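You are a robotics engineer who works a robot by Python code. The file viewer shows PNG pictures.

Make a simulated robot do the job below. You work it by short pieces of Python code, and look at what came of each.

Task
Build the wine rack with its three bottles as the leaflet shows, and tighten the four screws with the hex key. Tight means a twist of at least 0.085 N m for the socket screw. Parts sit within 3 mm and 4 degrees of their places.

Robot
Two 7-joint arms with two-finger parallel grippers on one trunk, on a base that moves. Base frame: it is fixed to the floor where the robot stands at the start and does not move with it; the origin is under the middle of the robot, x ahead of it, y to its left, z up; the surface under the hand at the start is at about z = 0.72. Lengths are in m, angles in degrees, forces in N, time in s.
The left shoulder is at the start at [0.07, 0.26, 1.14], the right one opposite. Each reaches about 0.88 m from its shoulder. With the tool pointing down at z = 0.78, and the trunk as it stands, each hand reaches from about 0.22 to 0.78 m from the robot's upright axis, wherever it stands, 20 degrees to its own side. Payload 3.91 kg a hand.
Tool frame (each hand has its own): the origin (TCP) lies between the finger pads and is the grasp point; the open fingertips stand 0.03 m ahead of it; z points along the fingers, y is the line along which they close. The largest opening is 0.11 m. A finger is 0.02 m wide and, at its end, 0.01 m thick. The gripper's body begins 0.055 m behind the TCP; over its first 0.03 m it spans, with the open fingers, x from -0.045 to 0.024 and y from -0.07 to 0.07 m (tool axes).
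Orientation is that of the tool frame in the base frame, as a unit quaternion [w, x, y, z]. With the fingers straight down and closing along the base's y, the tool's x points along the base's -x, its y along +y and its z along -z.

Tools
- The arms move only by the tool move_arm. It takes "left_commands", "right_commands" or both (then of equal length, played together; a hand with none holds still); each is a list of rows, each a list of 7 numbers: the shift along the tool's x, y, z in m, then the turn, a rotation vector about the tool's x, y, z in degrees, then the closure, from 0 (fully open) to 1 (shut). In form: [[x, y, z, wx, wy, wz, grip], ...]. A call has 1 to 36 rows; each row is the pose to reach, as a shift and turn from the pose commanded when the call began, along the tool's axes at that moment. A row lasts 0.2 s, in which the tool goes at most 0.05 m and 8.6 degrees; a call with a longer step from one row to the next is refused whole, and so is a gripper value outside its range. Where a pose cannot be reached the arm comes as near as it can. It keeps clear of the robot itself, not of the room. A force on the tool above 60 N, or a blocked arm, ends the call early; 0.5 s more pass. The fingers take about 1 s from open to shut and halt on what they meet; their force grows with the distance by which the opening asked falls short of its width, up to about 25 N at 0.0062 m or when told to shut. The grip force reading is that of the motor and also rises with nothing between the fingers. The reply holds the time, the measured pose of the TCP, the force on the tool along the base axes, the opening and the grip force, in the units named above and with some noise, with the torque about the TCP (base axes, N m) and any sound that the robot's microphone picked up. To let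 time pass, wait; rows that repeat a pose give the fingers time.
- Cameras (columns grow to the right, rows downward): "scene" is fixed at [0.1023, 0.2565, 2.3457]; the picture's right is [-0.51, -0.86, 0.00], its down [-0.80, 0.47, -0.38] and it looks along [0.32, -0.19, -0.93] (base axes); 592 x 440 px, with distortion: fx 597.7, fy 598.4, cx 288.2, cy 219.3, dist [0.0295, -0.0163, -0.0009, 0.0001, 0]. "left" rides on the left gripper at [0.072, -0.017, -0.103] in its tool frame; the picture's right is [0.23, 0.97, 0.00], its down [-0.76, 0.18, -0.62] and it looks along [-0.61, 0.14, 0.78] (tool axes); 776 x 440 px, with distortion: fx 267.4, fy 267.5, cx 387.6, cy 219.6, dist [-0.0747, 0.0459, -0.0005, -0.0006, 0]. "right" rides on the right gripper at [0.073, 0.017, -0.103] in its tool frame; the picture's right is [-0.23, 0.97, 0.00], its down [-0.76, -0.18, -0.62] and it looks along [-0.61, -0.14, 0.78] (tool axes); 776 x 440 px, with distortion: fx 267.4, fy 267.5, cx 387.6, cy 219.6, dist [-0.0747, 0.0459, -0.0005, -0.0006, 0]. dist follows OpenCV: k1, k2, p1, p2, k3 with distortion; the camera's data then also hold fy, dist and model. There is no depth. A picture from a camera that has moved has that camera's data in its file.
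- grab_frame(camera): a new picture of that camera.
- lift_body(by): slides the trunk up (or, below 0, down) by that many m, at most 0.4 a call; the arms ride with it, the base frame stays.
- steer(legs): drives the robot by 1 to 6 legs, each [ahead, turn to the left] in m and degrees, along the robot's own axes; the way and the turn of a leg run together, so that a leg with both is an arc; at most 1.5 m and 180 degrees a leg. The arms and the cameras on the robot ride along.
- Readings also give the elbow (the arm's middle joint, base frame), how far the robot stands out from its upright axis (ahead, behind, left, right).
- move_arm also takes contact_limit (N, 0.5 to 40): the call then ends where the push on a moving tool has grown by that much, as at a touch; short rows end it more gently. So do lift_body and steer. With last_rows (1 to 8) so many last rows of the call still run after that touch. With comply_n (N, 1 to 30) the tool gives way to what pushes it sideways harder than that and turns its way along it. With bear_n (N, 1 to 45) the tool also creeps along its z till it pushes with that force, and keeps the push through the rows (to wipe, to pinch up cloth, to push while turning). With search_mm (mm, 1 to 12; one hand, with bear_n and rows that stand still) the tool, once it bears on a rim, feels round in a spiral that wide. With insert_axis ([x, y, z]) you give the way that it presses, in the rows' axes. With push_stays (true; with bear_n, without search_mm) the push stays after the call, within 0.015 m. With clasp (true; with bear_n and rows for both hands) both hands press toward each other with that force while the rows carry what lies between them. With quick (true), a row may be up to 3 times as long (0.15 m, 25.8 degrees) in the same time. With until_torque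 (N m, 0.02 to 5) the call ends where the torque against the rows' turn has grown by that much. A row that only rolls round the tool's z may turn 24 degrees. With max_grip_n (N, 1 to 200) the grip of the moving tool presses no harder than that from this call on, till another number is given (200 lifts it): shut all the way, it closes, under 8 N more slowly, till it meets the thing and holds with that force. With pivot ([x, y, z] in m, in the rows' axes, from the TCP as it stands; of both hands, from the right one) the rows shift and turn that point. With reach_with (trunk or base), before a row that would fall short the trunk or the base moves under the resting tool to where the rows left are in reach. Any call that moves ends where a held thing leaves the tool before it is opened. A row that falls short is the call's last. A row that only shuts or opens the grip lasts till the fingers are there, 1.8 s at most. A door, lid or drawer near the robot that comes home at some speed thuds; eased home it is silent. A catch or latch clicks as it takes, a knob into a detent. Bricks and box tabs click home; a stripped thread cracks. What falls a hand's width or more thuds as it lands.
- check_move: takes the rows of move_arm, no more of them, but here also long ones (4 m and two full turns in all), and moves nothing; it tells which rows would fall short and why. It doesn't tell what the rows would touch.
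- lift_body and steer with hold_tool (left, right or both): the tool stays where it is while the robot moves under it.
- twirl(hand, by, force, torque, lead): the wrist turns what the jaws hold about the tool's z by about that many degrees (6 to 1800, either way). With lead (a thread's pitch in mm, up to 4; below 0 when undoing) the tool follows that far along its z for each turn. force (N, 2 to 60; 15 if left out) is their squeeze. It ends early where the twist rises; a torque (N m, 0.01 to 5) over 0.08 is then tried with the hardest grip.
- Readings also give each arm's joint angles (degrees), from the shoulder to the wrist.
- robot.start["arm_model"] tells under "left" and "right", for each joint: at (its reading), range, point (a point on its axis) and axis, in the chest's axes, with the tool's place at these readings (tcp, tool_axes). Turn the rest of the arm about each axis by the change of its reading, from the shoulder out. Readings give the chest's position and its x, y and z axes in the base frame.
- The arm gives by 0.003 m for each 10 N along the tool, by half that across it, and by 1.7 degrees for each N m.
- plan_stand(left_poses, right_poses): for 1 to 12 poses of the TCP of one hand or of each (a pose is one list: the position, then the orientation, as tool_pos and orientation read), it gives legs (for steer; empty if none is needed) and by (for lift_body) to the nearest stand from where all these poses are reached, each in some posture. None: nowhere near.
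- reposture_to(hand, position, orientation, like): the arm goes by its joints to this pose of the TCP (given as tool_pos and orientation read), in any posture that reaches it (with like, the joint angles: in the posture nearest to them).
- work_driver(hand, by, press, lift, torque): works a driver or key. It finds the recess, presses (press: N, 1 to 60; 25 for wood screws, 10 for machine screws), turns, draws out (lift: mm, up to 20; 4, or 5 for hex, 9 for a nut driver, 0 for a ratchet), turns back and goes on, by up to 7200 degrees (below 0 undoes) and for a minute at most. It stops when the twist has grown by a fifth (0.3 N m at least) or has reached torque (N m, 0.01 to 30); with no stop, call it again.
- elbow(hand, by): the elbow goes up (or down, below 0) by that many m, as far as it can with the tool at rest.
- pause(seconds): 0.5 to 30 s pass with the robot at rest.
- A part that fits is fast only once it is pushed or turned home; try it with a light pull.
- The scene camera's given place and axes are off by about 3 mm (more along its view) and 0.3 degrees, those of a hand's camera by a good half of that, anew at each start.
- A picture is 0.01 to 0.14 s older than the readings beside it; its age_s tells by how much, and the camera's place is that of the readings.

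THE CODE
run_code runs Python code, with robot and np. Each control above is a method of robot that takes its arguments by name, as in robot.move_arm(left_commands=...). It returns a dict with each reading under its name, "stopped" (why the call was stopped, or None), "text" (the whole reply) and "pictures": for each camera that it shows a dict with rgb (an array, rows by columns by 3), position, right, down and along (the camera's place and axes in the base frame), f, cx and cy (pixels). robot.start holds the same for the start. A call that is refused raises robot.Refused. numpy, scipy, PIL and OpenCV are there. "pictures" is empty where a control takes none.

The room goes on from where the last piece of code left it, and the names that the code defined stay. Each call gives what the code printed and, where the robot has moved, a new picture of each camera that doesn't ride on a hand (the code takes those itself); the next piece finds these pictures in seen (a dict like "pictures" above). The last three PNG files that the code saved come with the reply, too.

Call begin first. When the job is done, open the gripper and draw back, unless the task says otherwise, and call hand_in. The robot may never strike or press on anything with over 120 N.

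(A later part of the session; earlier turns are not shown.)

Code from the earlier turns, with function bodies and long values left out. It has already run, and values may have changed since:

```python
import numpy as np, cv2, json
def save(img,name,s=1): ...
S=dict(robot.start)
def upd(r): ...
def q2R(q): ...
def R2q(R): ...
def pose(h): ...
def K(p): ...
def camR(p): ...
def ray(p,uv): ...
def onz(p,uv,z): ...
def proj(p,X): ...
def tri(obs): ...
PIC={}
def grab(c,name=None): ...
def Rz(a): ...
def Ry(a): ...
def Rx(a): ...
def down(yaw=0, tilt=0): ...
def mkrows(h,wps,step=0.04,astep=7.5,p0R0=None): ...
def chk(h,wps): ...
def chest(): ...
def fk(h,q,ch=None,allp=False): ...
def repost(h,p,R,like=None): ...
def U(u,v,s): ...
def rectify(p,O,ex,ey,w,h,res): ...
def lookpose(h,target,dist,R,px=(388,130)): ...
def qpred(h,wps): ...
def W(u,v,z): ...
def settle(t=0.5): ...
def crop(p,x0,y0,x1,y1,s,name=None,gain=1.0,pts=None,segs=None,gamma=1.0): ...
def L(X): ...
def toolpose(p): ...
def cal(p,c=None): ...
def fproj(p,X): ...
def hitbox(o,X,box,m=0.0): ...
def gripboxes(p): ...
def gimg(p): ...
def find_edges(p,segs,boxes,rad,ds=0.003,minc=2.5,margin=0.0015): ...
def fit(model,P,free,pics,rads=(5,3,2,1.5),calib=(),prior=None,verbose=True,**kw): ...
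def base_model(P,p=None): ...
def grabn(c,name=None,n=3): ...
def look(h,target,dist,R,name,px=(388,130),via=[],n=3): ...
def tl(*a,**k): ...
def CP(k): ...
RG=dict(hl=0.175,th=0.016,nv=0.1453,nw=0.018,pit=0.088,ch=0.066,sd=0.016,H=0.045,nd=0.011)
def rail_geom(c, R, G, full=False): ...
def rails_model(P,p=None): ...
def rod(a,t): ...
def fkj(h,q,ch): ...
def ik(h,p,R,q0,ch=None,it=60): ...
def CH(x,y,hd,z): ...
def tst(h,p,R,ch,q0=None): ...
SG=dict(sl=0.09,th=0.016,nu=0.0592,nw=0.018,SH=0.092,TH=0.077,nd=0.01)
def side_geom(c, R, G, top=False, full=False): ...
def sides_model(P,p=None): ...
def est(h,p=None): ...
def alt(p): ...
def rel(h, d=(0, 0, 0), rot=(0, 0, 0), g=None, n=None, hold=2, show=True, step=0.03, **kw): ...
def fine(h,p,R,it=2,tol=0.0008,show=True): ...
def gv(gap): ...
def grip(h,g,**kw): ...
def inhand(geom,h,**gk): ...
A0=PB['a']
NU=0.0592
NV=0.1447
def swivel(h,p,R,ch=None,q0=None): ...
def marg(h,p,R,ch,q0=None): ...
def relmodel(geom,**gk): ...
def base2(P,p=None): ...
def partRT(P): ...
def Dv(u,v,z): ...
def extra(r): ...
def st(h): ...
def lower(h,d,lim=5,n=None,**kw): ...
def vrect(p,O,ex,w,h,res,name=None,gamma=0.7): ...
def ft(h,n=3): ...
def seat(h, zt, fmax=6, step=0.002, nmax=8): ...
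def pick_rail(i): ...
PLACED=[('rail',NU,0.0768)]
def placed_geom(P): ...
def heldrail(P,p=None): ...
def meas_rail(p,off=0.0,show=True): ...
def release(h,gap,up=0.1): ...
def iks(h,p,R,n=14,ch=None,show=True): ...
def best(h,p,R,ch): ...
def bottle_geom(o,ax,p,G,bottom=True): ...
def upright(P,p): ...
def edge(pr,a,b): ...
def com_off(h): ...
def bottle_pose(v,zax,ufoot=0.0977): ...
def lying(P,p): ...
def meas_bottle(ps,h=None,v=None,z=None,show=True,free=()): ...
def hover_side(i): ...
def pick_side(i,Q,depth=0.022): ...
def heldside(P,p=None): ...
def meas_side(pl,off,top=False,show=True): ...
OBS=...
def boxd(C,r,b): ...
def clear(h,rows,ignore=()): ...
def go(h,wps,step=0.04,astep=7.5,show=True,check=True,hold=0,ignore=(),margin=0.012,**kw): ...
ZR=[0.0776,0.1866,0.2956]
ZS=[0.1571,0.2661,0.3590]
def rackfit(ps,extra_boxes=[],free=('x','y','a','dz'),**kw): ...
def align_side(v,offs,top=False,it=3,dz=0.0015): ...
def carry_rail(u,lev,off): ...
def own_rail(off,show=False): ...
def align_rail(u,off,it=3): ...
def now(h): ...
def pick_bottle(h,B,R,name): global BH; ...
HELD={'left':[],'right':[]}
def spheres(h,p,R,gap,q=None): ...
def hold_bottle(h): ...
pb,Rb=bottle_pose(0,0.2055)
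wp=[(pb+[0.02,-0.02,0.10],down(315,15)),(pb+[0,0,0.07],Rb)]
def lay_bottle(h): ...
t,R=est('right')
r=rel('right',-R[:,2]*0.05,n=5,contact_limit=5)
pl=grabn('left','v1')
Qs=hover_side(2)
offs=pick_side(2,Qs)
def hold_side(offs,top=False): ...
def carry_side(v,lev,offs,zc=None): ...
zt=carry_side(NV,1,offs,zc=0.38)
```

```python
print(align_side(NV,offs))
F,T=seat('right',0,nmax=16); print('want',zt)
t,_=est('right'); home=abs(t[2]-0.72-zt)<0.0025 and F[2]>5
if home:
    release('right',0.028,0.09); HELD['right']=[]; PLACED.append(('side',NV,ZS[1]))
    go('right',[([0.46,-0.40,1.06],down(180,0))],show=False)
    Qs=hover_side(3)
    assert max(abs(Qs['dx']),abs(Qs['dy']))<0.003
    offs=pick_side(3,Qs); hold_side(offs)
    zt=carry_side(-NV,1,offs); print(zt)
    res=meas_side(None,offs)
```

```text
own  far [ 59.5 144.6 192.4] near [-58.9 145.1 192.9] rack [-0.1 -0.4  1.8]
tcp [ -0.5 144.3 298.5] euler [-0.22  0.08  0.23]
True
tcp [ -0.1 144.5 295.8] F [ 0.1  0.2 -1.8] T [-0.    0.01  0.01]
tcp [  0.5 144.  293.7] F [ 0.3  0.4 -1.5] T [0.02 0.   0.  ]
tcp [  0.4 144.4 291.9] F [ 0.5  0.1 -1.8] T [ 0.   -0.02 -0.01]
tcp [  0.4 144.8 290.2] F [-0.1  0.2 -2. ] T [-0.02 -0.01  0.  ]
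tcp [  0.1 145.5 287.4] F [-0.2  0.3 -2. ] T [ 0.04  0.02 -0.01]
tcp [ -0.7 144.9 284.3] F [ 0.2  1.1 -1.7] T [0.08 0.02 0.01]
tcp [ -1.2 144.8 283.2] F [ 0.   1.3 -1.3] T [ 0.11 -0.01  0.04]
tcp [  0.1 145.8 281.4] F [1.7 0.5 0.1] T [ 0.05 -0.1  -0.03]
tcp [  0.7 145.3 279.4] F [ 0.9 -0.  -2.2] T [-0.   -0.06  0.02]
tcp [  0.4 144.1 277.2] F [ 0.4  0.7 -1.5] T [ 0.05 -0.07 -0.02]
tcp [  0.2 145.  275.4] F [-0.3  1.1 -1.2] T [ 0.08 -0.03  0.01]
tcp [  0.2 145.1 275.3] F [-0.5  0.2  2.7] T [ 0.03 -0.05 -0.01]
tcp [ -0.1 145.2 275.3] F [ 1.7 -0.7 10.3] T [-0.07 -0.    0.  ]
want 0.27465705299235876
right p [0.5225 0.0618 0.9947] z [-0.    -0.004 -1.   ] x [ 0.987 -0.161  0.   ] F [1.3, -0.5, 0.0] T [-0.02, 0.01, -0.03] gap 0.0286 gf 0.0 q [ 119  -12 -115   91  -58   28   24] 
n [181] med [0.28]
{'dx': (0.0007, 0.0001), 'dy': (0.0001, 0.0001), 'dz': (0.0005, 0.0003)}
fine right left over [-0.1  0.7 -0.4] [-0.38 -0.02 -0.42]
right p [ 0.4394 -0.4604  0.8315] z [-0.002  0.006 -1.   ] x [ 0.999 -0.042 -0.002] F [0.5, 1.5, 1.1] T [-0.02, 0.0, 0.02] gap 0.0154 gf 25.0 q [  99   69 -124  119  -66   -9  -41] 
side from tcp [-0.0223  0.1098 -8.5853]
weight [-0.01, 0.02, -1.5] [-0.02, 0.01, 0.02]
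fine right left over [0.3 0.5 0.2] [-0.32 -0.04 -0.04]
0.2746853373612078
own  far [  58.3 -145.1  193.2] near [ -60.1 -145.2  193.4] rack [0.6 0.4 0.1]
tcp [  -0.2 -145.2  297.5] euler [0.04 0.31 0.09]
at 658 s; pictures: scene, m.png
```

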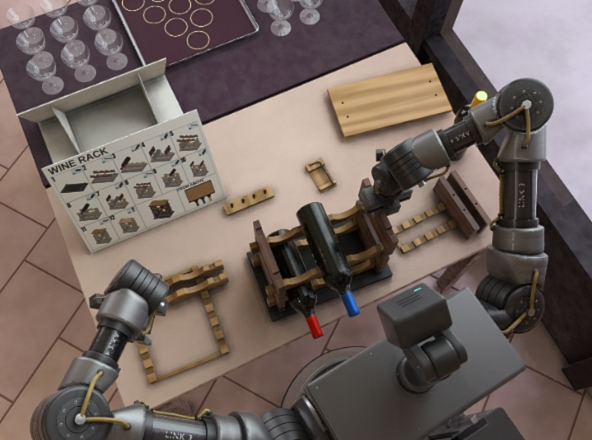

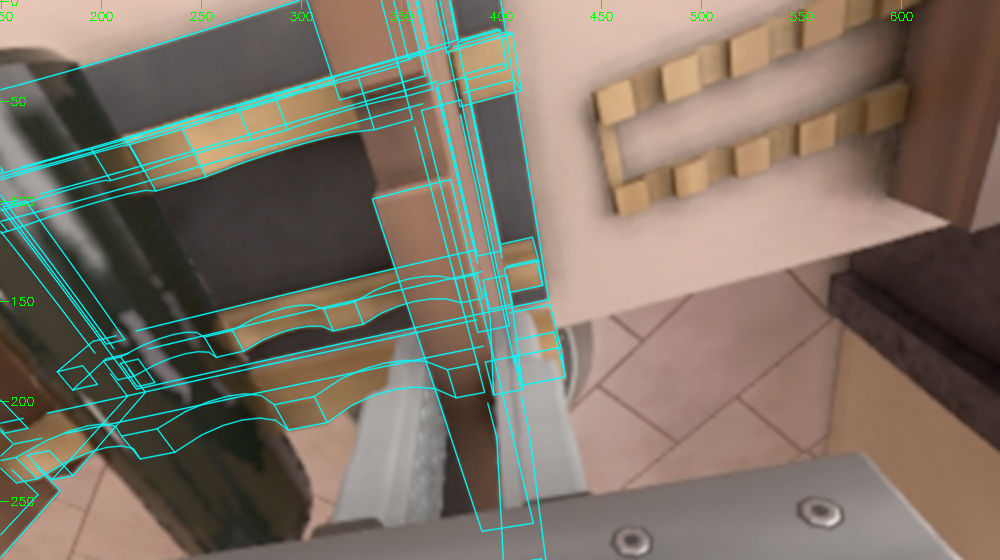

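```python
print(align_side(-NV,offs))
F,T=seat('right',0,nmax=16); print('want',zt)
t,_=est('right'); home=abs(t[2]-0.72-zt)<0.0025 and F[2]>5
assert home
release('right',0.028,0.09); HELD['right']=[]; PLACED.append(('side',-NV,ZS[1]))
OBS['sides']=(np.array([0.436,-0.519,0.72]),Rz(-2.8),(-0.09,-0.03,0),(0.09,0.03,0.088))
go('right',[([0.5,-0.33,1.12],down(140,0),0.0)],show=False)
r=upd(robot.steer(legs=[[0,-9.4]])); print(r['stopped'],S['robot x, y, heading'],S['chest position']); settle()
railsbox=OBS.pop('rails')
off=pick_rail(1)
OBS['rails']=(np.array([0.658,0.327,0.72]),Rz(-8.9),(-0.01,-0.176,0),(0.01,0.176,0.054))
HELD['left']=[(np.array([x,0,0.014]),0.024) for x in np.linspace(-0.16,0.16,11)]
```

```text
own  far [  58.3 -145.1  193.2] near [ -60.1 -145.2  193.4] rack [0.6 0.4 0.1]
tcp [  -0.2 -145.2  297.5] euler [0.04 0.31 0.09]
own  far [  59.  -144.1  191.5] near [ -59.4 -144.3  191.8] rack [1.7 0.4 0.7]
tcp [   1.6 -144.1  296.4] euler [0.07 0.3  0.12]
True
tcp [   0.3 -144.   294.3] F [ 0.2 -0.2 -1.8] T [-0.02 -0.03  0.  ]
tcp [   0.8 -145.   291.5] F [ 0.1  0.4 -1.8] T [ 0.   -0.01  0.02]
tcp [   1.8 -144.6  290.7] F [ 0.   0.  -1.7] T [ 0.02  0.   -0.02]
tcp [   1.5 -144.9  287.7] F [-0.8 -0.  -2. ] T [-0.02  0.09  0.  ]
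tcp [   0.9 -144.4  286.4] F [-0.5  0.  -1.4] T [0.   0.04 0.  ]
tcp [   0.3 -145.4  283.2] F [-0.6  0.1 -1.4] T [0.01 0.08 0.01]
tcp [   1.2 -144.7  283.4] F [-0.  -0.3 -0.4] T [-0.04  0.12  0.03]
tcp [   0.5 -144.7  279.2] F [-0.6 -0.2 -1.7] T [-0.02  0.06  0.02]
tcp [   1.5 -144.3  277.5] F [-0.4 -0.4 -1.8] T [-0.04  0.08  0.04]
tcp [   1.5 -144.7  275.4] F [-0.2 -0.2 -1.8] T [-0.01  0.07  0.08]
tcp [   1.3 -144.5  275.2] F [ 1.8 -0.8  2.4] T [-0.08  0.15  0.02]
tcp [   1.2 -144.4  275.1] F [ 0.5 -1.4  8. ] T [-0.09  0.2   0.03]
want 0.2746853373612078
right p [ 0.477  -0.2242  0.9957] z [ 0.004 -0.002 -1.   ] x [ 0.986 -0.169  0.004] F [-0.2, -0.8, -0.8] T [0.03, 0.0, 0.0] gap 0.0286 gf 0.1 q [ 124   30 -122  131  -61   13   16] 
None [0.0602, -0.0073, -9.1] [0.0601, -0.0093, 1.1873]
n [126] med [0.26]
{'dx': (0.0003, 0.0001), 'dy': (-0.0008, 0.0002), 'dz': (-0.0001, 0.0006)}
fine left left over [ 0.2  1.1 -0.2] [ 0.38 -0.23  0.11]
left p [0.6189 0.3316 0.7645] z [-0.005 -0.007 -1.   ] x [ 0.155  0.988 -0.007] F [-0.2, 0.0, 0.1] T [-0.06, -0.02, -0.06] gap 0.016 gf 24.6 q [  87   50 -122   90  -56   -1   40] 
rail from tcp [-0.5918  0.7998  8.6364]
weight [0.1, 0.07, -1.63]
at 693 s; pictures: scene
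```

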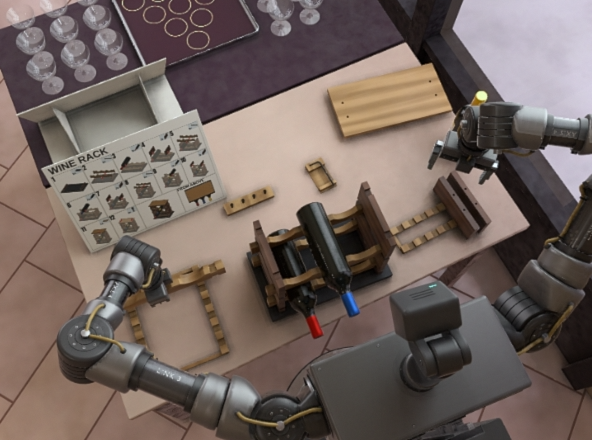

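```python
def carry_rail(u,lev,off):
    R=down(270+A0); zt=ZR[lev]-off[2]; t,Rr=est('left'); zc=zt+0.08
    go('left',[([t[0],t[1],0.72+zc],Rr),(W(u,0.2,zc),R)],hold=0,step=0.03,show=False,ignore=('rails',))
    go('left',[(W(u,-off[1],zc),R),(W(u,-off[1],zt+0.045),R)],hold=2,step=0.03,show=False,margin=0.008)
    go('left',[(W(u,-off[1],zt+0.026),R)],hold=3,step=0.01,show=False,ignore=('rack',)); fine('left',W(u,-off[1],zt+0.024),R,it=2)
    return zt
upd(robot.lift_body(by=0.05)); settle()
zt=carry_rail(NU,2,off); print(zt)
HELD['left']=[]
p=tl('right',W(NU-0.01,-0.125,0.274),0.24,down(110,10),'v1',px=(388,135))
ok=align_rail(NU,off); print(ok)
if ok:
    F,T=seat('left',0,nmax=16); print('want',zt)
P,out=meas_rail(grabn('right','v2'),off[1])
```

```text
fine left left over [-0.1  0.1  0.3] [ 0.3  -0.17 -0.34]
0.28696360606922955
v1 tcp [ 0.5337 -0.2443  1.1111] err [-1.9 -0.8 -0.3] [0.21 0.06 0.29] camdiff base [1.1 2.6 0.3] rot [-0.04  0.05  0.04]
left end [ 59.8 144.3 272.6] right end [  59.8 -145.1  272.6] tcp in rack [ 60.1  -1.3 310.9] tool yaw -9.07 rack 0.5001 -0.0819 -9.35
own: left end [ 59.  144.1 272.5] right end [  61.3 -145.3  274.1] rack 0.499 -0.0817 -9.53
  e [-0.6  0.4  0. ] yaw -0.31
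left end [ 61.5 144.8 271. ] right end [  59.3 -144.6  271. ] tcp in rack [ 59.4  -0.6 311.1] tool yaw -9.66 rack 0.4998 -0.0817 -9.39
own: left end [ 60.1 144.6 271.2] right end [  60.7 -144.8  272.7] rack 0.4981 -0.081 -9.77
  e [-0.8 -0.1  0. ] yaw 0.02
left end [ 61.1 145.  271.4] right end [  58.7 -144.4  271.4] tcp in rack [ 59.9  -1.9 310.7] tool yaw -9.68 rack 0.4998 -0.0816 -9.38
own: left end [ 59.7 144.3 272.1] right end [  60.  -145.1  273.4] rack 0.499 -0.0822 -9.73
  e [-0.3 -0.3  0. ] yaw 0.08
True
tcp [ 59.5  -1.  308. ] F [ 0.  -0.2 -1.7] T [ 0.04 -0.01  0.01]
tcp [ 60.6  -0.1 306.5] F [-0.4  0.1 -1.5] T [-0.02 -0.03 -0.01]
tcp [ 60.1  -0.9 304.8] F [ 0.3 -0.  -1.4] T [-0.01 -0.   -0.02]
tcp [ 60.1  -1.2 302.8] F [-0.3  0.3 -1.8] T [ 0.   -0.01  0.02]
tcp [ 59.1  -1.1 300.6] F [-0.2  0.1 -1.5] T [-0.01 -0.01  0.01]
tcp [ 60.1  -1.2 298. ] F [ 0.3  0.3 -1.8] T [0.04 0.02 0.04]
tcp [ 60.1  -1.8 295.7] F [ 0.2 -0.3 -1.4] T [ 0.02 -0.03  0.01]
tcp [ 60.6  -0.8 294.8] F [-0.5 -0.  -0.3] T [0.11 0.01 0.02]
tcp [ 60.1  -1.6 292.6] F [-0.2  0.8 -1.3] T [0.   0.   0.03]
tcp [ 59.6  -1.  289.3] F [-0.7  0.2 -1.2] T [ 0.02  0.   -0.01]
tcp [ 59.8  -1.6 289. ] F [-0.1  0.6  0.7] T [-0.02 -0.01  0.01]
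tcp [ 59.6  -1.5 289. ] F [1.6 0.  2.5] T [-0.01 -0.04  0.02]
tcp [ 59.7  -1.6 288.9] F [0.8 0.6 6.9] T [ 0.03 -0.01 -0.02]
want 0.28696360606922955
left end [ 60.7 144.1 250.2] right end [  58.8 -145.3  250.2] tcp in rack [ 59.7  -1.6 288.9] tool yaw -9.65 rack 0.5004 -0.0816 -9.39
at 725 s; pictures: scene, m2.png, m.png
```

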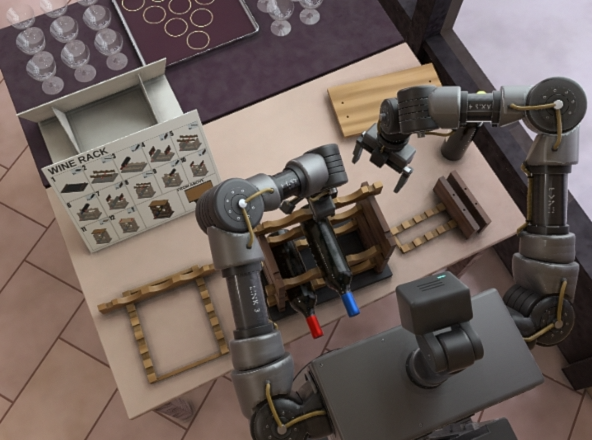

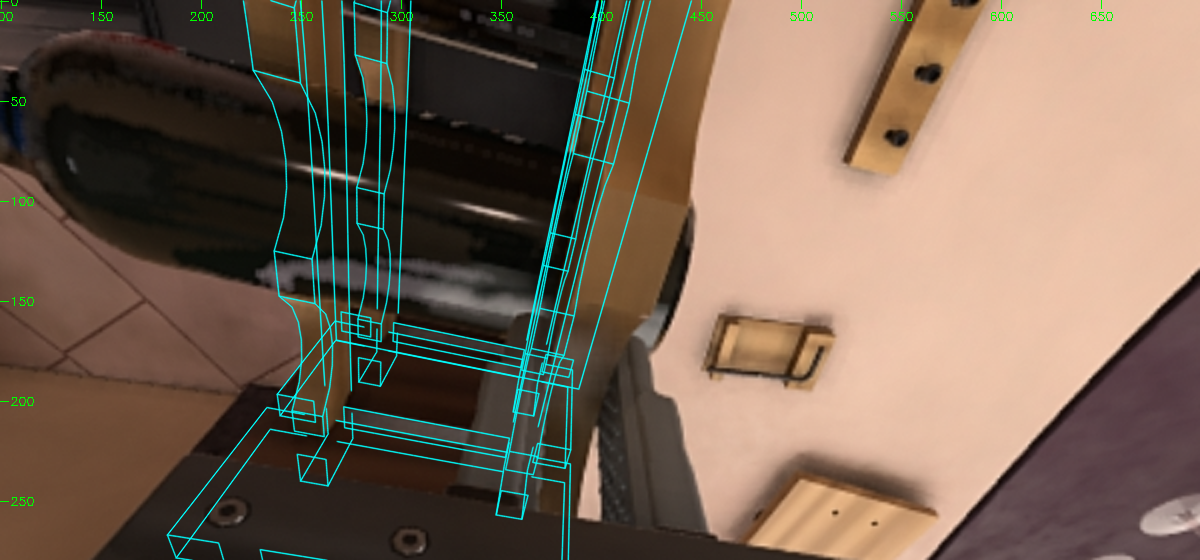

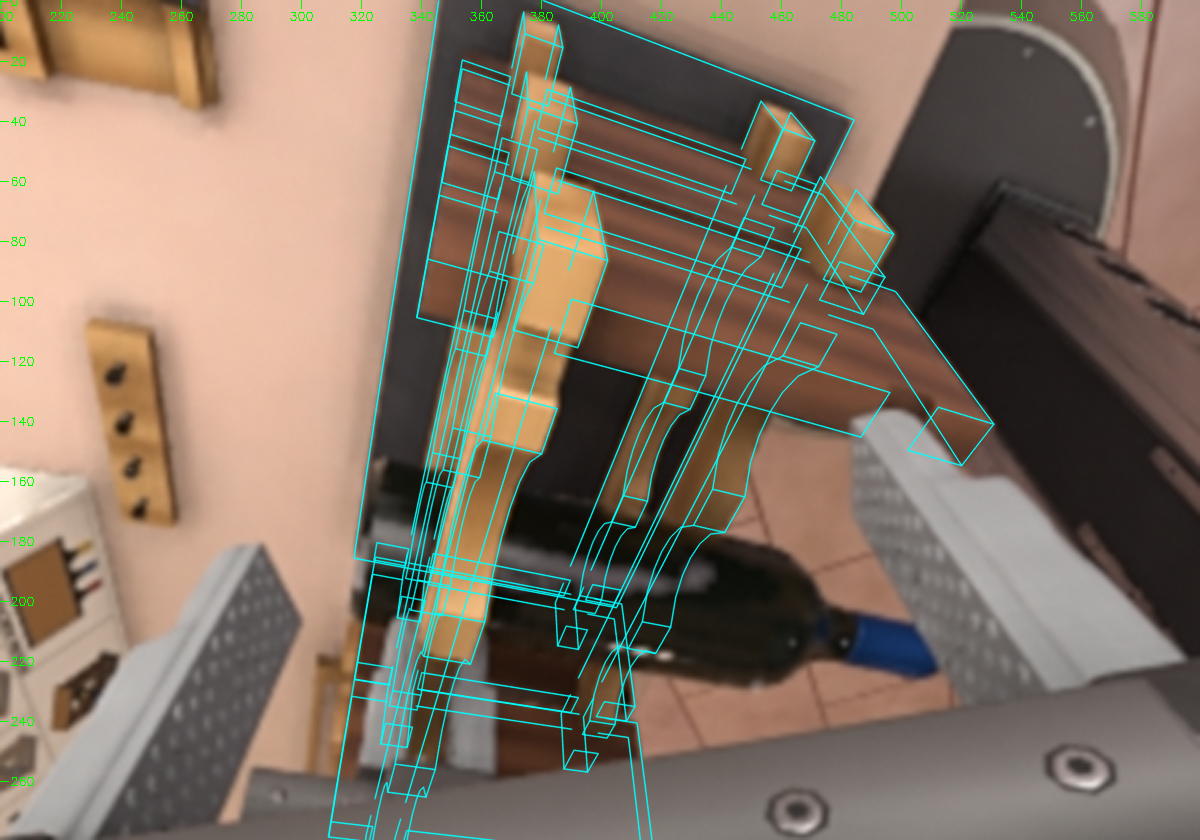

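```python
release('left',0.032,0.1); PLACED.append(('rail',NU,ZR[2]))
go('right',[([0.46,-0.31,1.15],down(115,5))],show=False)
OBS.pop('rails')
go('left',[(W(NU,0.34,0.38),down(261))],show=False)
upd(robot.lift_body(by=-0.05)); settle()
off=pick_rail(0)
HELD['left']=[(np.array([x,0,0.014]),0.024) for x in np.linspace(-0.16,0.16,11)]
upd(robot.lift_body(by=0.05)); settle()
zt=carry_rail(-NU,2,off); print(zt); HELD['left']=[]
p=tl('right',W(-NU,-0.125,0.274),0.24,down(100,10),'v1',px=(388,135))
ok=align_rail(-NU,off); print(ok)
if ok:
    F,T=seat('left',0,nmax=16); print('want',zt)
P,out=meas_rail(grabn('right','v2'),off[1])
```

```text
left p [ 0.5583 -0.0919  1.0091] z [-0.003 -0.005 -1.   ] x [ 0.165  0.986 -0.006] F [-1.4, -0.1, 0.4] T [0.03, 0.01, 0.02] gap 0.0318 gf 0.1 q [ 110   -3 -114   90  -65   20   93] 
n [84] med [0.25]
{'dx': (0.0019, 0.0001), 'dy': (-0.001, 0.0003), 'dz': (-0.0011, 0.0007)}
fine left left over [-0.7  0.   0.6] [ 0.05  0.17 -0.31]
left p [0.66   0.3269 0.7654] z [ 0.003 -0.    -1.   ] x [0.147 0.989 0.   ] F [0.7, 0.5, 0.5] T [0.13, 0.01, -0.03] gap 0.0158 gf 24.8 q [  88   44 -125   80  -54    5   39] 
rail from tcp [-1.1796  0.5075  8.858 ]
weight [-0.02, 0.23, -1.27]
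fine left left over [ 0.6 -0.1  0.3] [ 0.45  0.02 -0.13]
0.28674202862249654
v1 tcp [ 0.4245 -0.2271  1.1105] err [ 1.3 -0.3 -0.9] [ 0.19 -0.13  0.01] camdiff base [ 1.6  0.7 -0.2] rot [0.04 0.09 0.09]
left end [-57.6 145.1 274.8] right end [ -58.2 -144.3  274.8] tcp in rack [-59.4  -0.5 310.5] tool yaw -9.29 rack 0.5005 -0.0815 -9.71
own: left end [-59.6 146.  272.1] right end [ -58.2 -143.4  274.3] rack 0.4984 -0.0833 -9.55
  e [-0.3 -0.4  0. ] yaw -0.27
left end [-57.6 145.  274.3] right end [ -57.9 -144.4  274.3] tcp in rack [-58.5  -0.3 310. ] tool yaw -9.3 rack 0.5005 -0.0814 -9.73
own: left end [-59.3 146.2 271.6] right end [ -57.9 -143.2  273.5] rack 0.499 -0.0834 -9.57
  e [-0.6 -0.3  0. ] yaw -0.28
left end [-56.6 145.6 274.6] right end [ -59.8 -143.8  274.6] tcp in rack [-59.6   0.5 311.2] tool yaw -9.76 rack 0.5005 -0.0814 -9.72
own: left end [-58.9 146.3 272. ] right end [ -59.9 -143.1  274. ] rack 0.4988 -0.0827 -9.56
  e [ 0.2 -0.9  0. ] yaw 0.2
left end [-56.9 144.3 274.3] right end [ -59.9 -145.1  274.3] tcp in rack [-58.5  -0.9 310.5] tool yaw -9.75 rack 0.5005 -0.0814 -9.72
own: left end [-58.5 145.3 271.1] right end [ -59.9 -144.1  273.3] rack 0.4997 -0.0831 -9.48
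  e [0.  0.4 0. ] yaw 0.27
False
left end [-56.8 144.4 274.1] right end [ -60.  -145.   274.1] tcp in rack [-58.5  -0.9 310.5] tool yaw -9.75 rack 0.5005 -0.0814 -9.72
at 764 s; pictures: scene, m2.png, m.png
```

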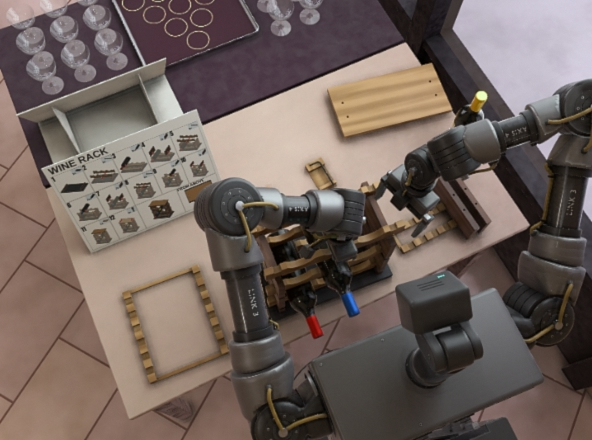

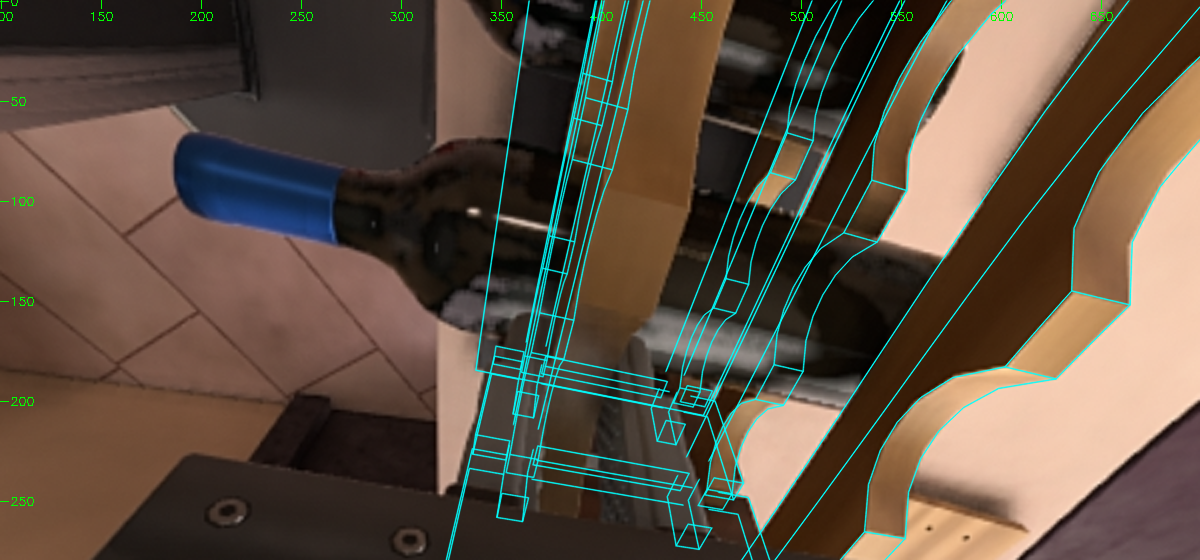

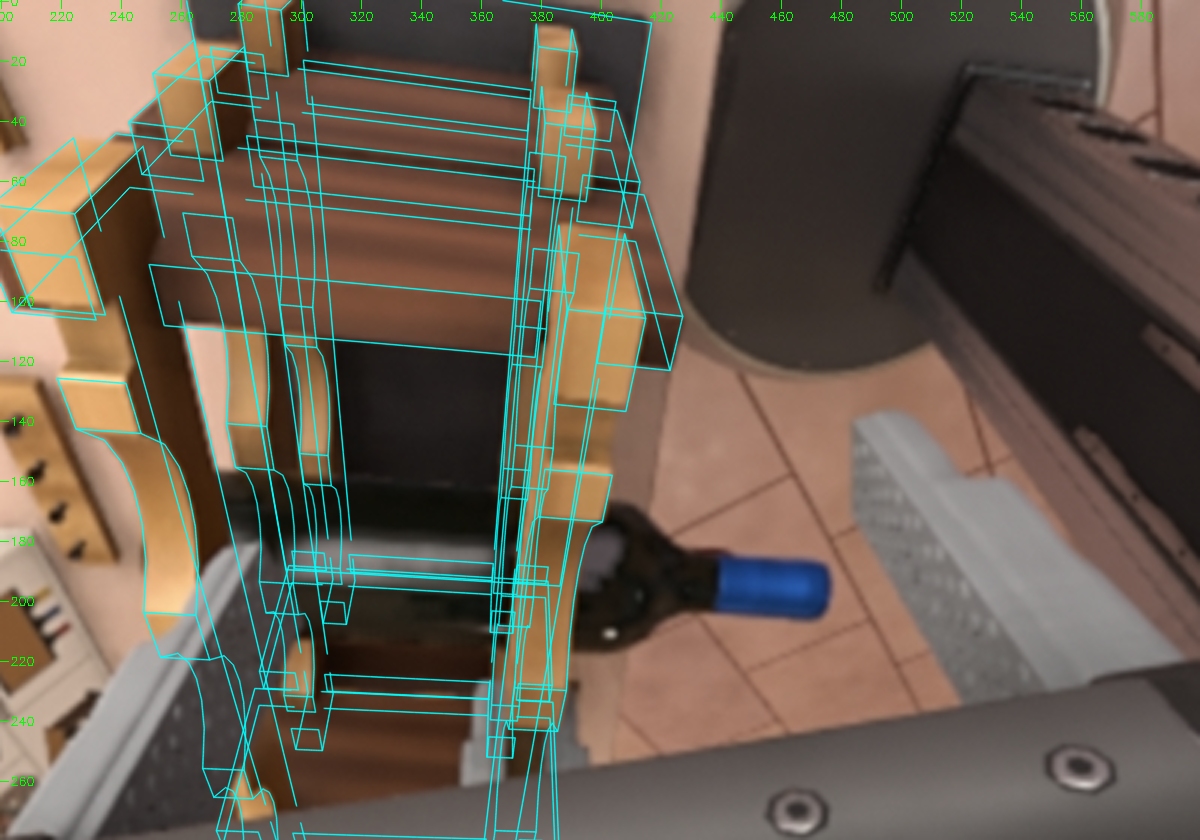

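```python
rel('left',(0,0,-0.003),rot=(0,0,0.12),hold=3,show=False); own_rail(off)
F,T=seat('left',0,nmax=16); print('want',zt)
P,out=meas_rail(grabn('right','v2'),off[1],show=False)
```

```text
own: left end [-58.3 144.6 267.9] right end [ -59.6 -144.8  269.9] rack 0.4985 -0.0822 -9.44
tcp [-59.   -1.6 305.5] F [ 0.1  0.1 -1.3] T [ 0.   -0.02 -0.01]
tcp [-59.1  -1.6 303.8] F [-0.1 -0.1 -1.8] T [-0.02 -0.    0.03]
tcp [-58.8  -1.  301.1] F [ 0.4  0.8 -1.6] T [-0.04 -0.02 -0.02]
tcp [-59.   -0.6 299.3] F [-0.4  0.6 -1. ] T [0.05 0.03 0.01]
tcp [-58.4  -1.3 298.7] F [-0.   0.7 -1.5] T [-0.02 -0.03 -0.06]
tcp [-58.6  -1.3 295.5] F [-0.8  0.2 -0.7] T [ 0.14 -0.03 -0.03]
tcp [-58.7  -1.1 295. ] F [-0.1  0.1  5.3] T [ 0.21 -0.01 -0.04]
tcp [-58.3  -1.  292. ] F [-0.1 -0.5  0.8] T [ 0.27 -0.02 -0.03]
tcp [-58.3  -1.1 291.8] F [-0.3 -0.2  5.4] T [ 0.24  0.03 -0.03]
tcp [-58.4  -1.2 291.7] F [-0.2  0.3  8.1] T [ 0.26  0.   -0.06]
want 0.28674202862249654
left end [-57.2 142.8 253.8] right end [ -59.1 -146.6  253.8] tcp in rack [-58.4  -1.2 291.7] tool yaw -9.68 rack 0.5 -0.0818 -9.69
at 777 s; pictures: scene
```

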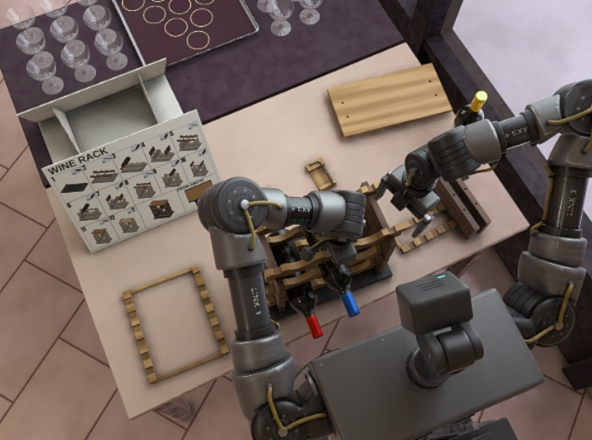

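```python
rel('left',(0,0,0.003),hold=2,show=False); ft('left',1)
rel('left',Dv(-0.0007,0,0),rot=(0,0,0.45),hold=3,show=False); ft('left',1); own_rail(off)
F,T=seat('left',0,nmax=8); print('want',zt)
P,out=meas_rail(grabn('right','v2'),off[1],show=False); own_rail(off,True)
```

```text
tcp [-58.2  -1.1 291.8] F [-0.4 -0.1  3.3] T [ 0.18 -0.   -0.02]
tcp [-59.1  -1.3 291.9] F [-0.2  0.1  3. ] T [ 0.26  0.   -0.21]
own: left end [-58.3 145.1 254.1] right end [ -58.8 -144.3  253.8] rack 0.4983 -0.0828 -9.49
tcp [-59.3  -1.9 291.1] F [0.4 0.6 8.6] T [ 0.23 -0.04 -0.13]
want 0.28674202862249654
left end [-58.  141.7 254.2] right end [ -58.8 -147.7  254.2] tcp in rack [-59.3  -1.9 291.1] tool yaw -9.55 rack 0.5001 -0.082 -9.74
own: left end [-58.5 144.5 253.8] right end [ -58.6 -144.9  253.4] rack 0.4982 -0.0828 -9.52
at 781 s; pictures: scene, m2.png
```

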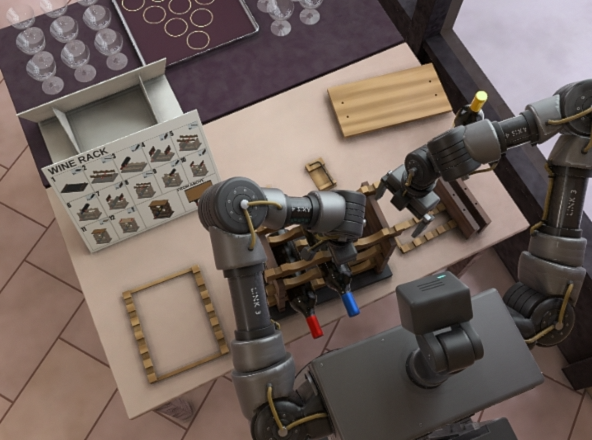

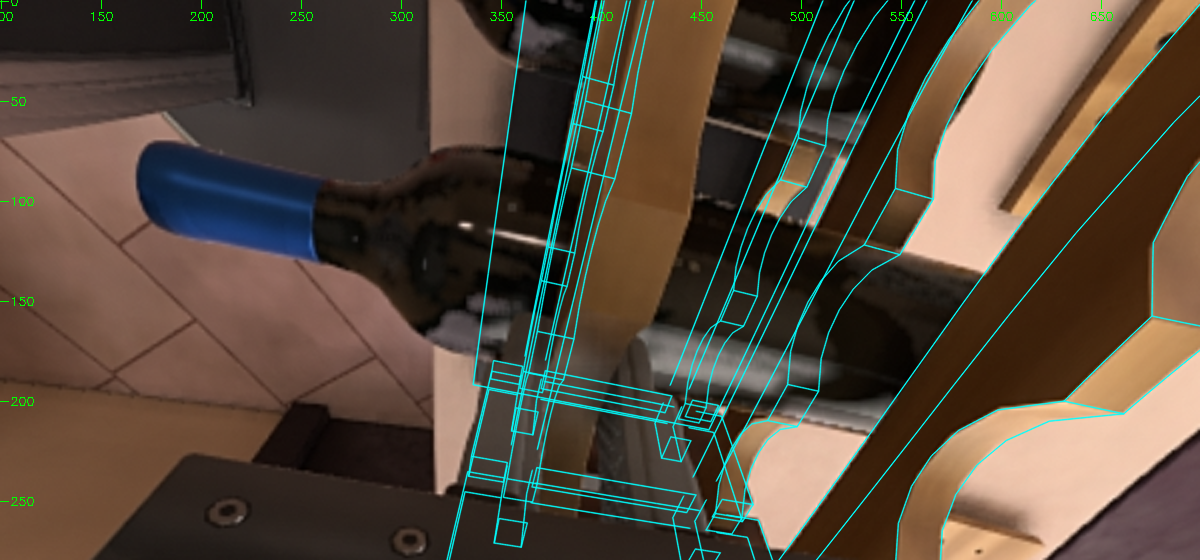

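```python
release('left',0.032,0.07)
pl=tl('left',W(-0.03,NV,0.28),0.2,down(270+A0,-10),'v1',px=(388,110))
def tworails(P,p=None):
    s,b=rail_geom(*partRT(P),RG,full=True); s2,b2=placed_geom(P); return s+s2,b+b2
P=rackfit([pl],rail_geom(W(-NU,0,0.3),Rz(A0),RG)[1])
crop(cal(alt(pl)),250,0,550,220,5,'m.png',gamma=0.7);
crop(PIC['v2'],300,20,480,200,5,'m2.png',gamma=0.7);
```

```text
left p [ 0.4408 -0.0725  1.0122] z [ 0.002  0.001 -1.   ] x [0.165 0.986 0.002] F [0.0, -0.4, -1.2] T [-0.03, 0.01, 0.02] gap 0.032 gf 0.0 q [ 114   -3 -109  116  -61   13  118] 
v1 tcp [0.4924 0.034  1.0825] err [ 0.7  1.1 -2.1] [-0.23  0.04 -0.11] camdiff base [ 0.6  0.3 -2.2] rot [-0.07 -0.09 -0.07]
n [605] med [0.38]
{'x': (0.4983, 0.0001), 'y': (-0.0827, 0.0001), 'a': (-9.42, 0.0427), 'dz': (0.002, 0.0002)}
at 788 s; pictures: scene, m.png, m2.png
```

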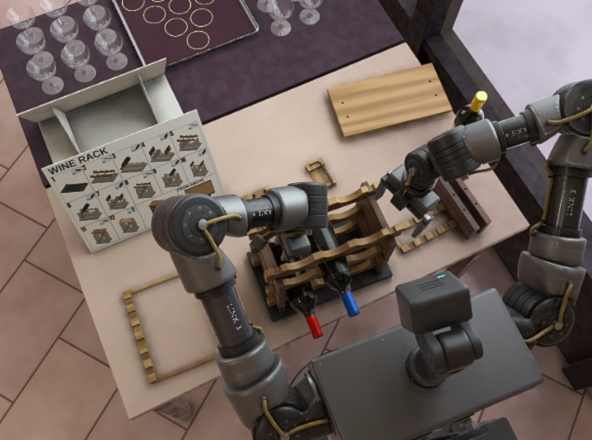

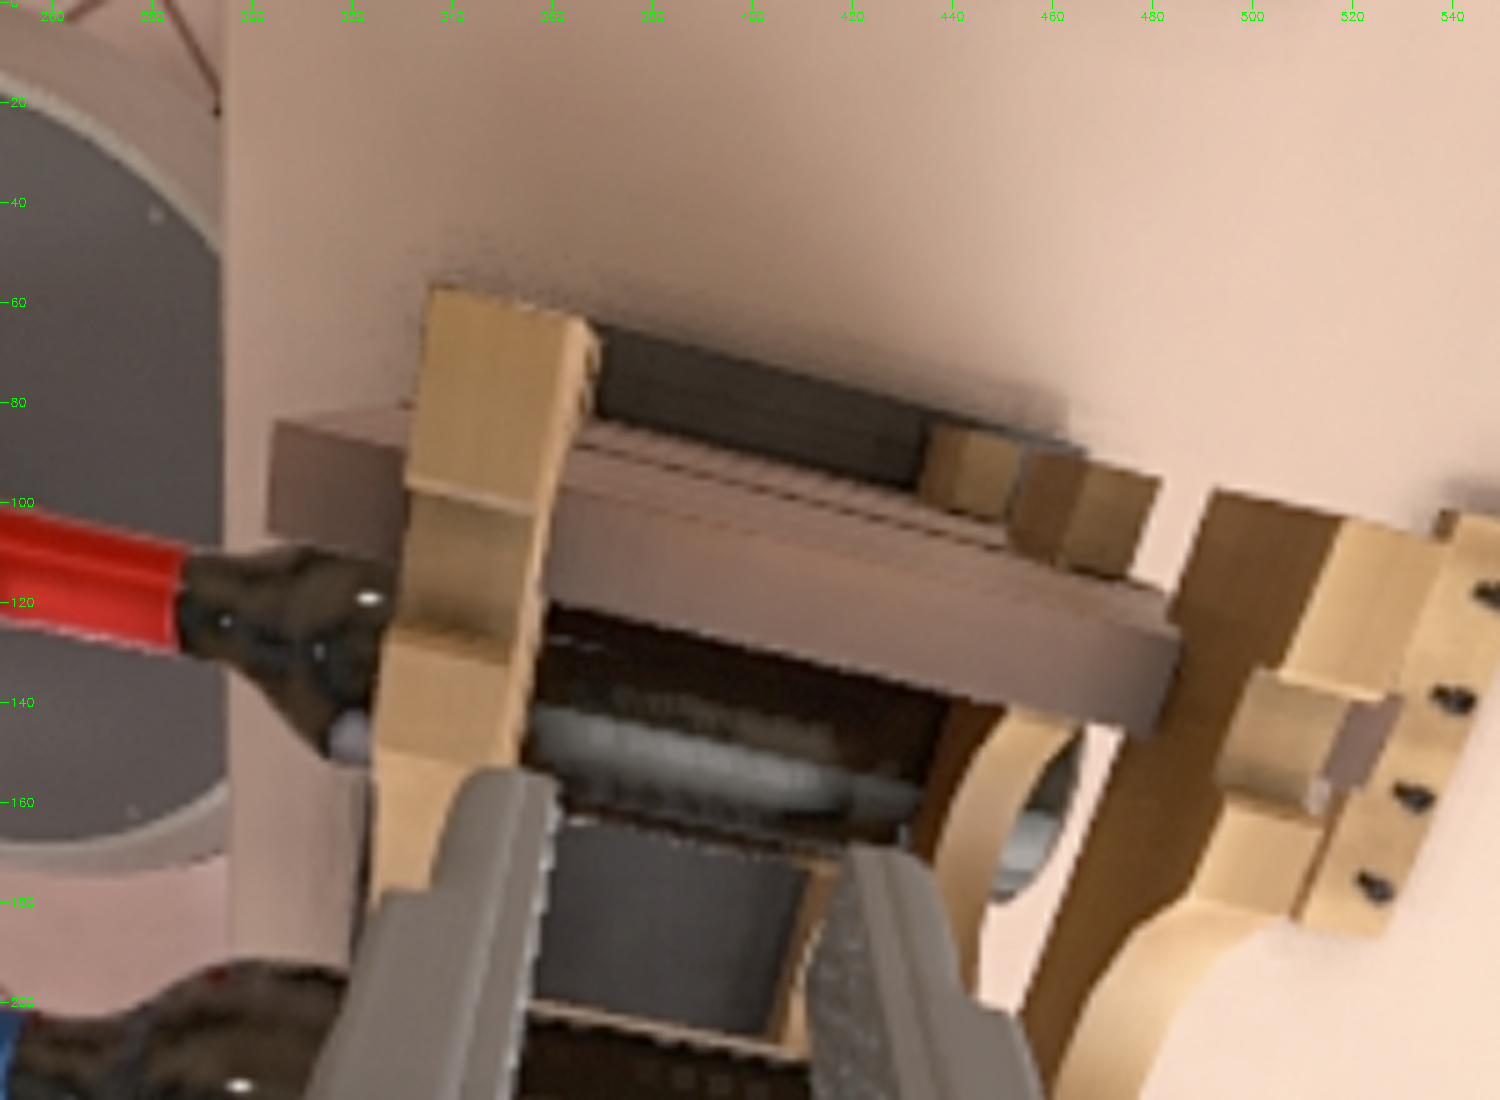

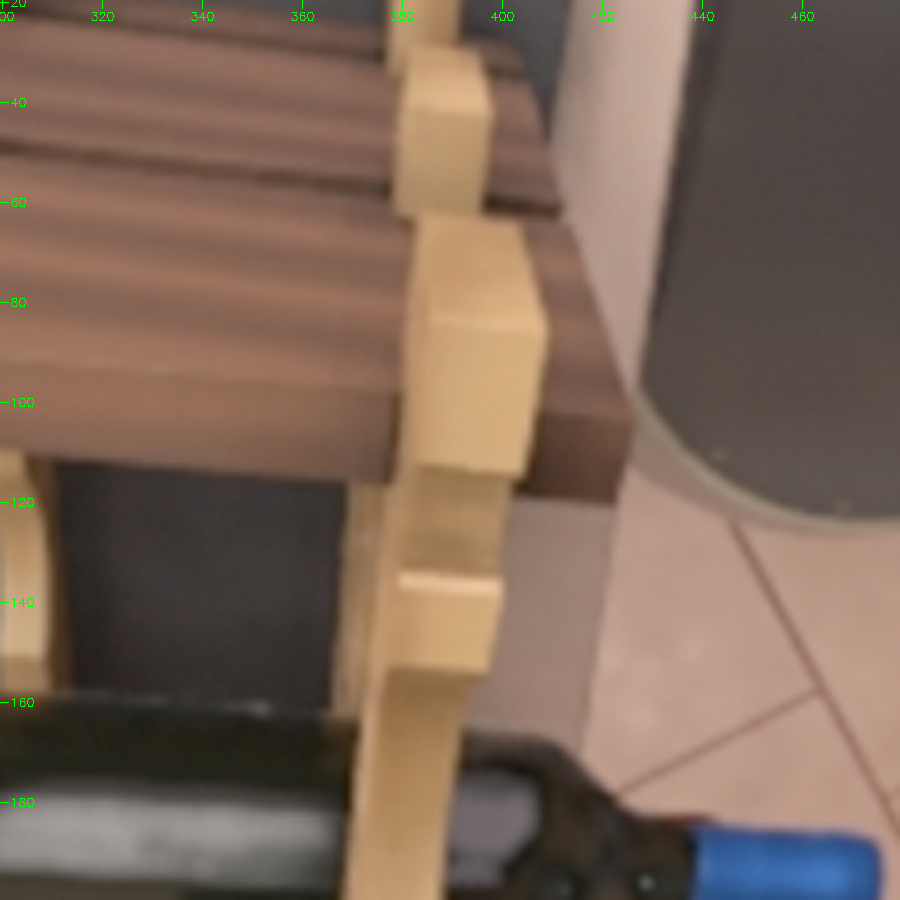

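```python
grip('left',0)
pl=tl('left',W(0,NV+0.01,0.26),0.22,down(270+A0-12,35),'v1',px=(388,125),via=[([0.53,0.16,1.1],down(255,10))])
P=rackfit([pl],rail_geom(W(-NU,0,0.3),Rz(A0),RG)[1])
c=np.array([P['x'],P['y'],0.72+P['dz']]); Rk=Rz(P['a'])
vrect(cal(alt(pl)),c+Rk@np.array([-0.095,NV+0.008,0.32]),Rk[:,0],0.19,0.1,0.000125,'m.png')
crop(cal(alt(pl)),200,0,600,260,3,'m2.png',gamma=0.7,segs=rail_geom(c+Rk@np.array([-NU,0,ZR[2]]),Rk,RG)[0]+rail_geom(c+Rk@np.array([NU,0,ZR[2]]),Rk,RG)[0]);
```

```text
left p [0.4931 0.0351 1.0815] z [ 0.028  0.167 -0.986] x [0.163 0.972 0.17 ] F [0.1, -0.1, -0.7] T [0.01, 0.02, 0.01] gap 0.1095 gf 0.1 q [ 124    9 -112  120  -69   24  106] 
v1 tcp [0.5459 0.1229 1.0702] err [-0.1 -2.3  2.9] [ 0.06 -0.15  0.1 ] camdiff base [ 1.6  1.  -0.2] rot [-0.03  0.    0.07]
n [701] med [0.33]
{'x': (0.4985, 0.0001), 'y': (-0.0817, 0.0001), 'a': (-9.64, 0.0327), 'dz': (0.002, 0.0001)}
at 792 s; pictures: scene, m.png, m2.png
```

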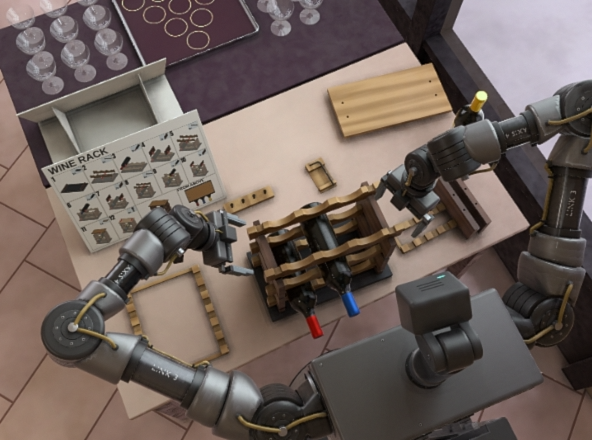

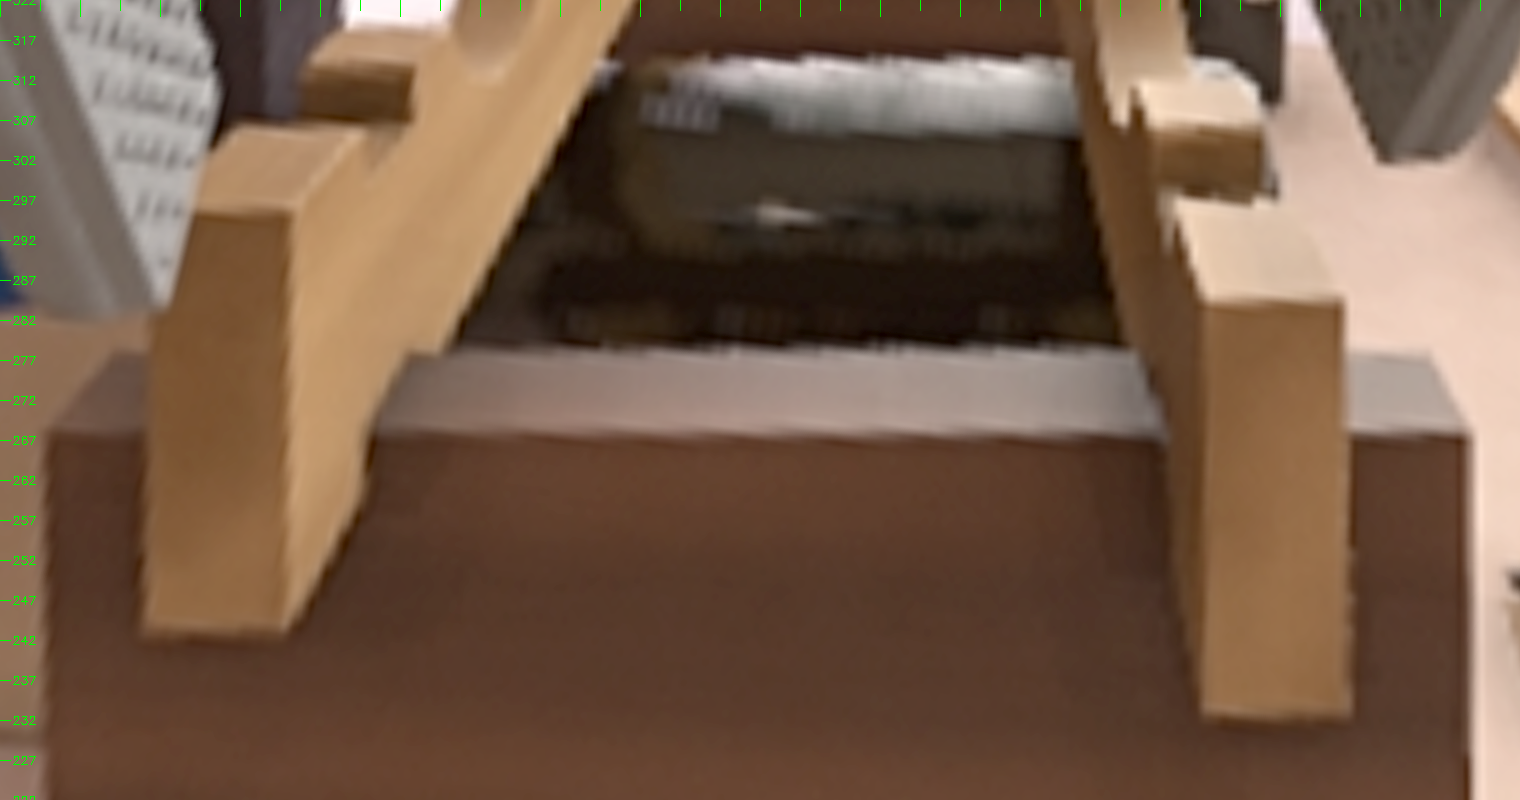

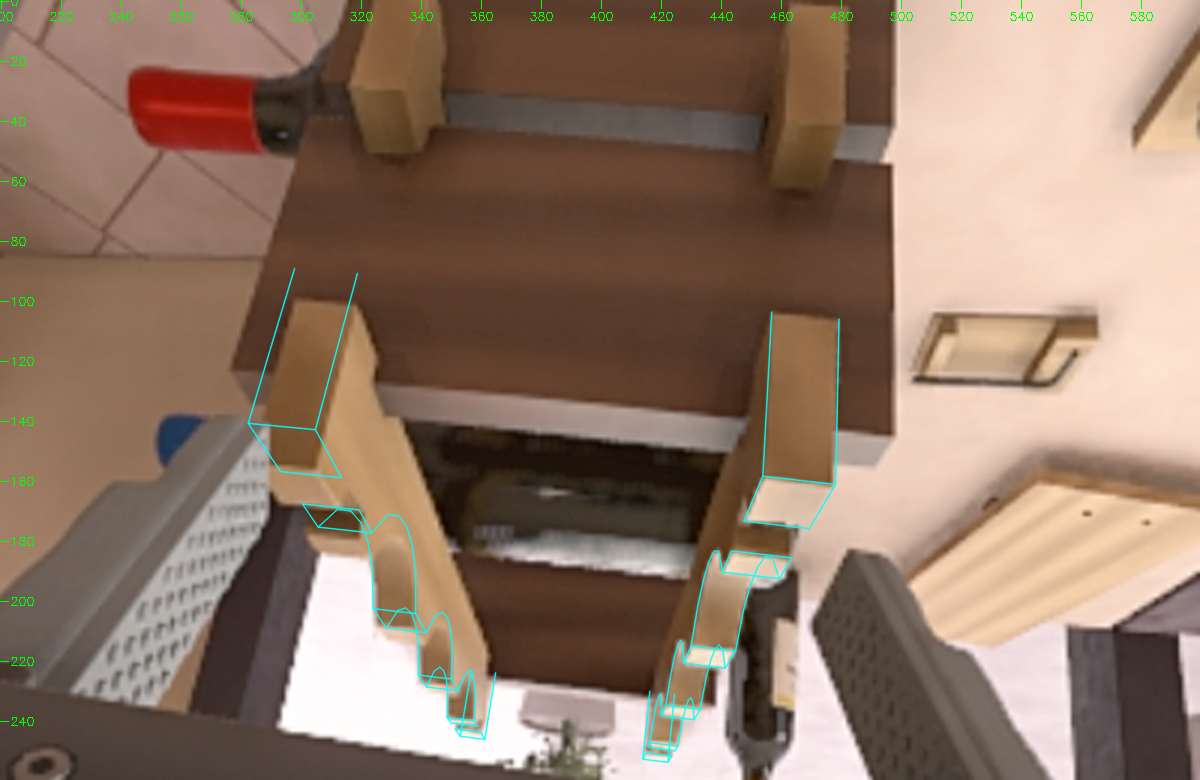

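```python
R=down(270+A0)
go('left',[(W(-NU,0.10,0.39),R,gv(0.034)),(W(-NU,0.088,0.34),R)],hold=2,show=False); fine('left',W(-NU,0.088,0.335),R,it=1)
r=rel('left',(0,0,W(0,0,0.294)[2]-est('left')[0][2]),contact_limit=4,show=False); assert r['stopped'] is None
def own_u():
    t,Rr=est('left'); p=grabn('left','vo'); P=rackfit([p],rail_geom(W(-NU,0,0.3),Rz(A0),dict(RG,th=0.024))[1],free=('x','y','dz'),verbose=False)
    X=Rz(P['a']).T@(t-np.array([P['x'],P['y'],0.72+P['dz']])); print('tcp by camera',np.round(X*1000,1),'by reading',np.round(L(t)*1000,1)); return X
X=own_u()
if abs(X[0]+NU)>0.0007: rel('left',Dv(-NU-X[0],0,0),hold=3,show=False); X=own_u()
grip('left',gv(0.024)); 
for g in(0.020,0.017):
    grip('left',gv(g))
grip('left',1.0); ft('left',1); X=own_u()
F,T=seat('left',0,nmax=7,fmax=5)
```

```text
fine left left over [-0.7  0.7 -0.8] [-0.14 -0.17  0.2 ]
tcp by camera [-57.3  87.9 291.9] by reading [-58.1  87.1 294.2]
tcp by camera [-58.3  87.4 291.4] by reading [-59.7  87.2 293.3]
left p [0.4541 0.0155 1.0132] z [ 0.004 -0.002 -1.   ] x [ 0.165  0.986 -0.001] F [-0.3, 1.3, -0.7] T [0.01, -0.02, -0.01] gap 0.0241 gf 0.0 q [ 115   10 -113  128  -60    9  115] 
left p [0.4537 0.0158 1.0129] z [ 0.004 -0.002 -1.   ] x [ 0.163  0.987 -0.001] F [-0.1, 0.5, 1.0] T [0.0, 0.0, 0.01] gap 0.0202 gf 0.0 q [ 115   10 -113  128  -61    9  115] 
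left p [0.4538 0.0157 1.0128] z [ 0.004 -0.002 -1.   ] x [ 0.163  0.987 -0.001] F [0.3, -0.1, 0.8] T [0.0, 0.01, -0.03] gap 0.0173 gf 0.0 q [ 115   10 -113  128  -61    9  115] 
left p [0.4538 0.0145 1.0133] z [ 0.003 -0.003 -1.   ] x [ 0.163  0.987 -0.003] F [-0.7, -0.6, -0.4] T [0.0, 0.02, 0.0] gap 0.0156 gf 25.2 q [ 115   10 -113  128  -61    9  115] 
tcp [-59.6  86.9 293.9] F [-0.5  0.   0.4] T [-0.02  0.04 -0.03]
tcp by camera [-59.   87.6 290.8] by reading [-59.6  86.9 293.9]
tcp [-59.9  87.2 293.8] F [ 0.9 -1.2  5.2] T [-0.    0.01  0.05]
at 804 s; pictures: scene
```

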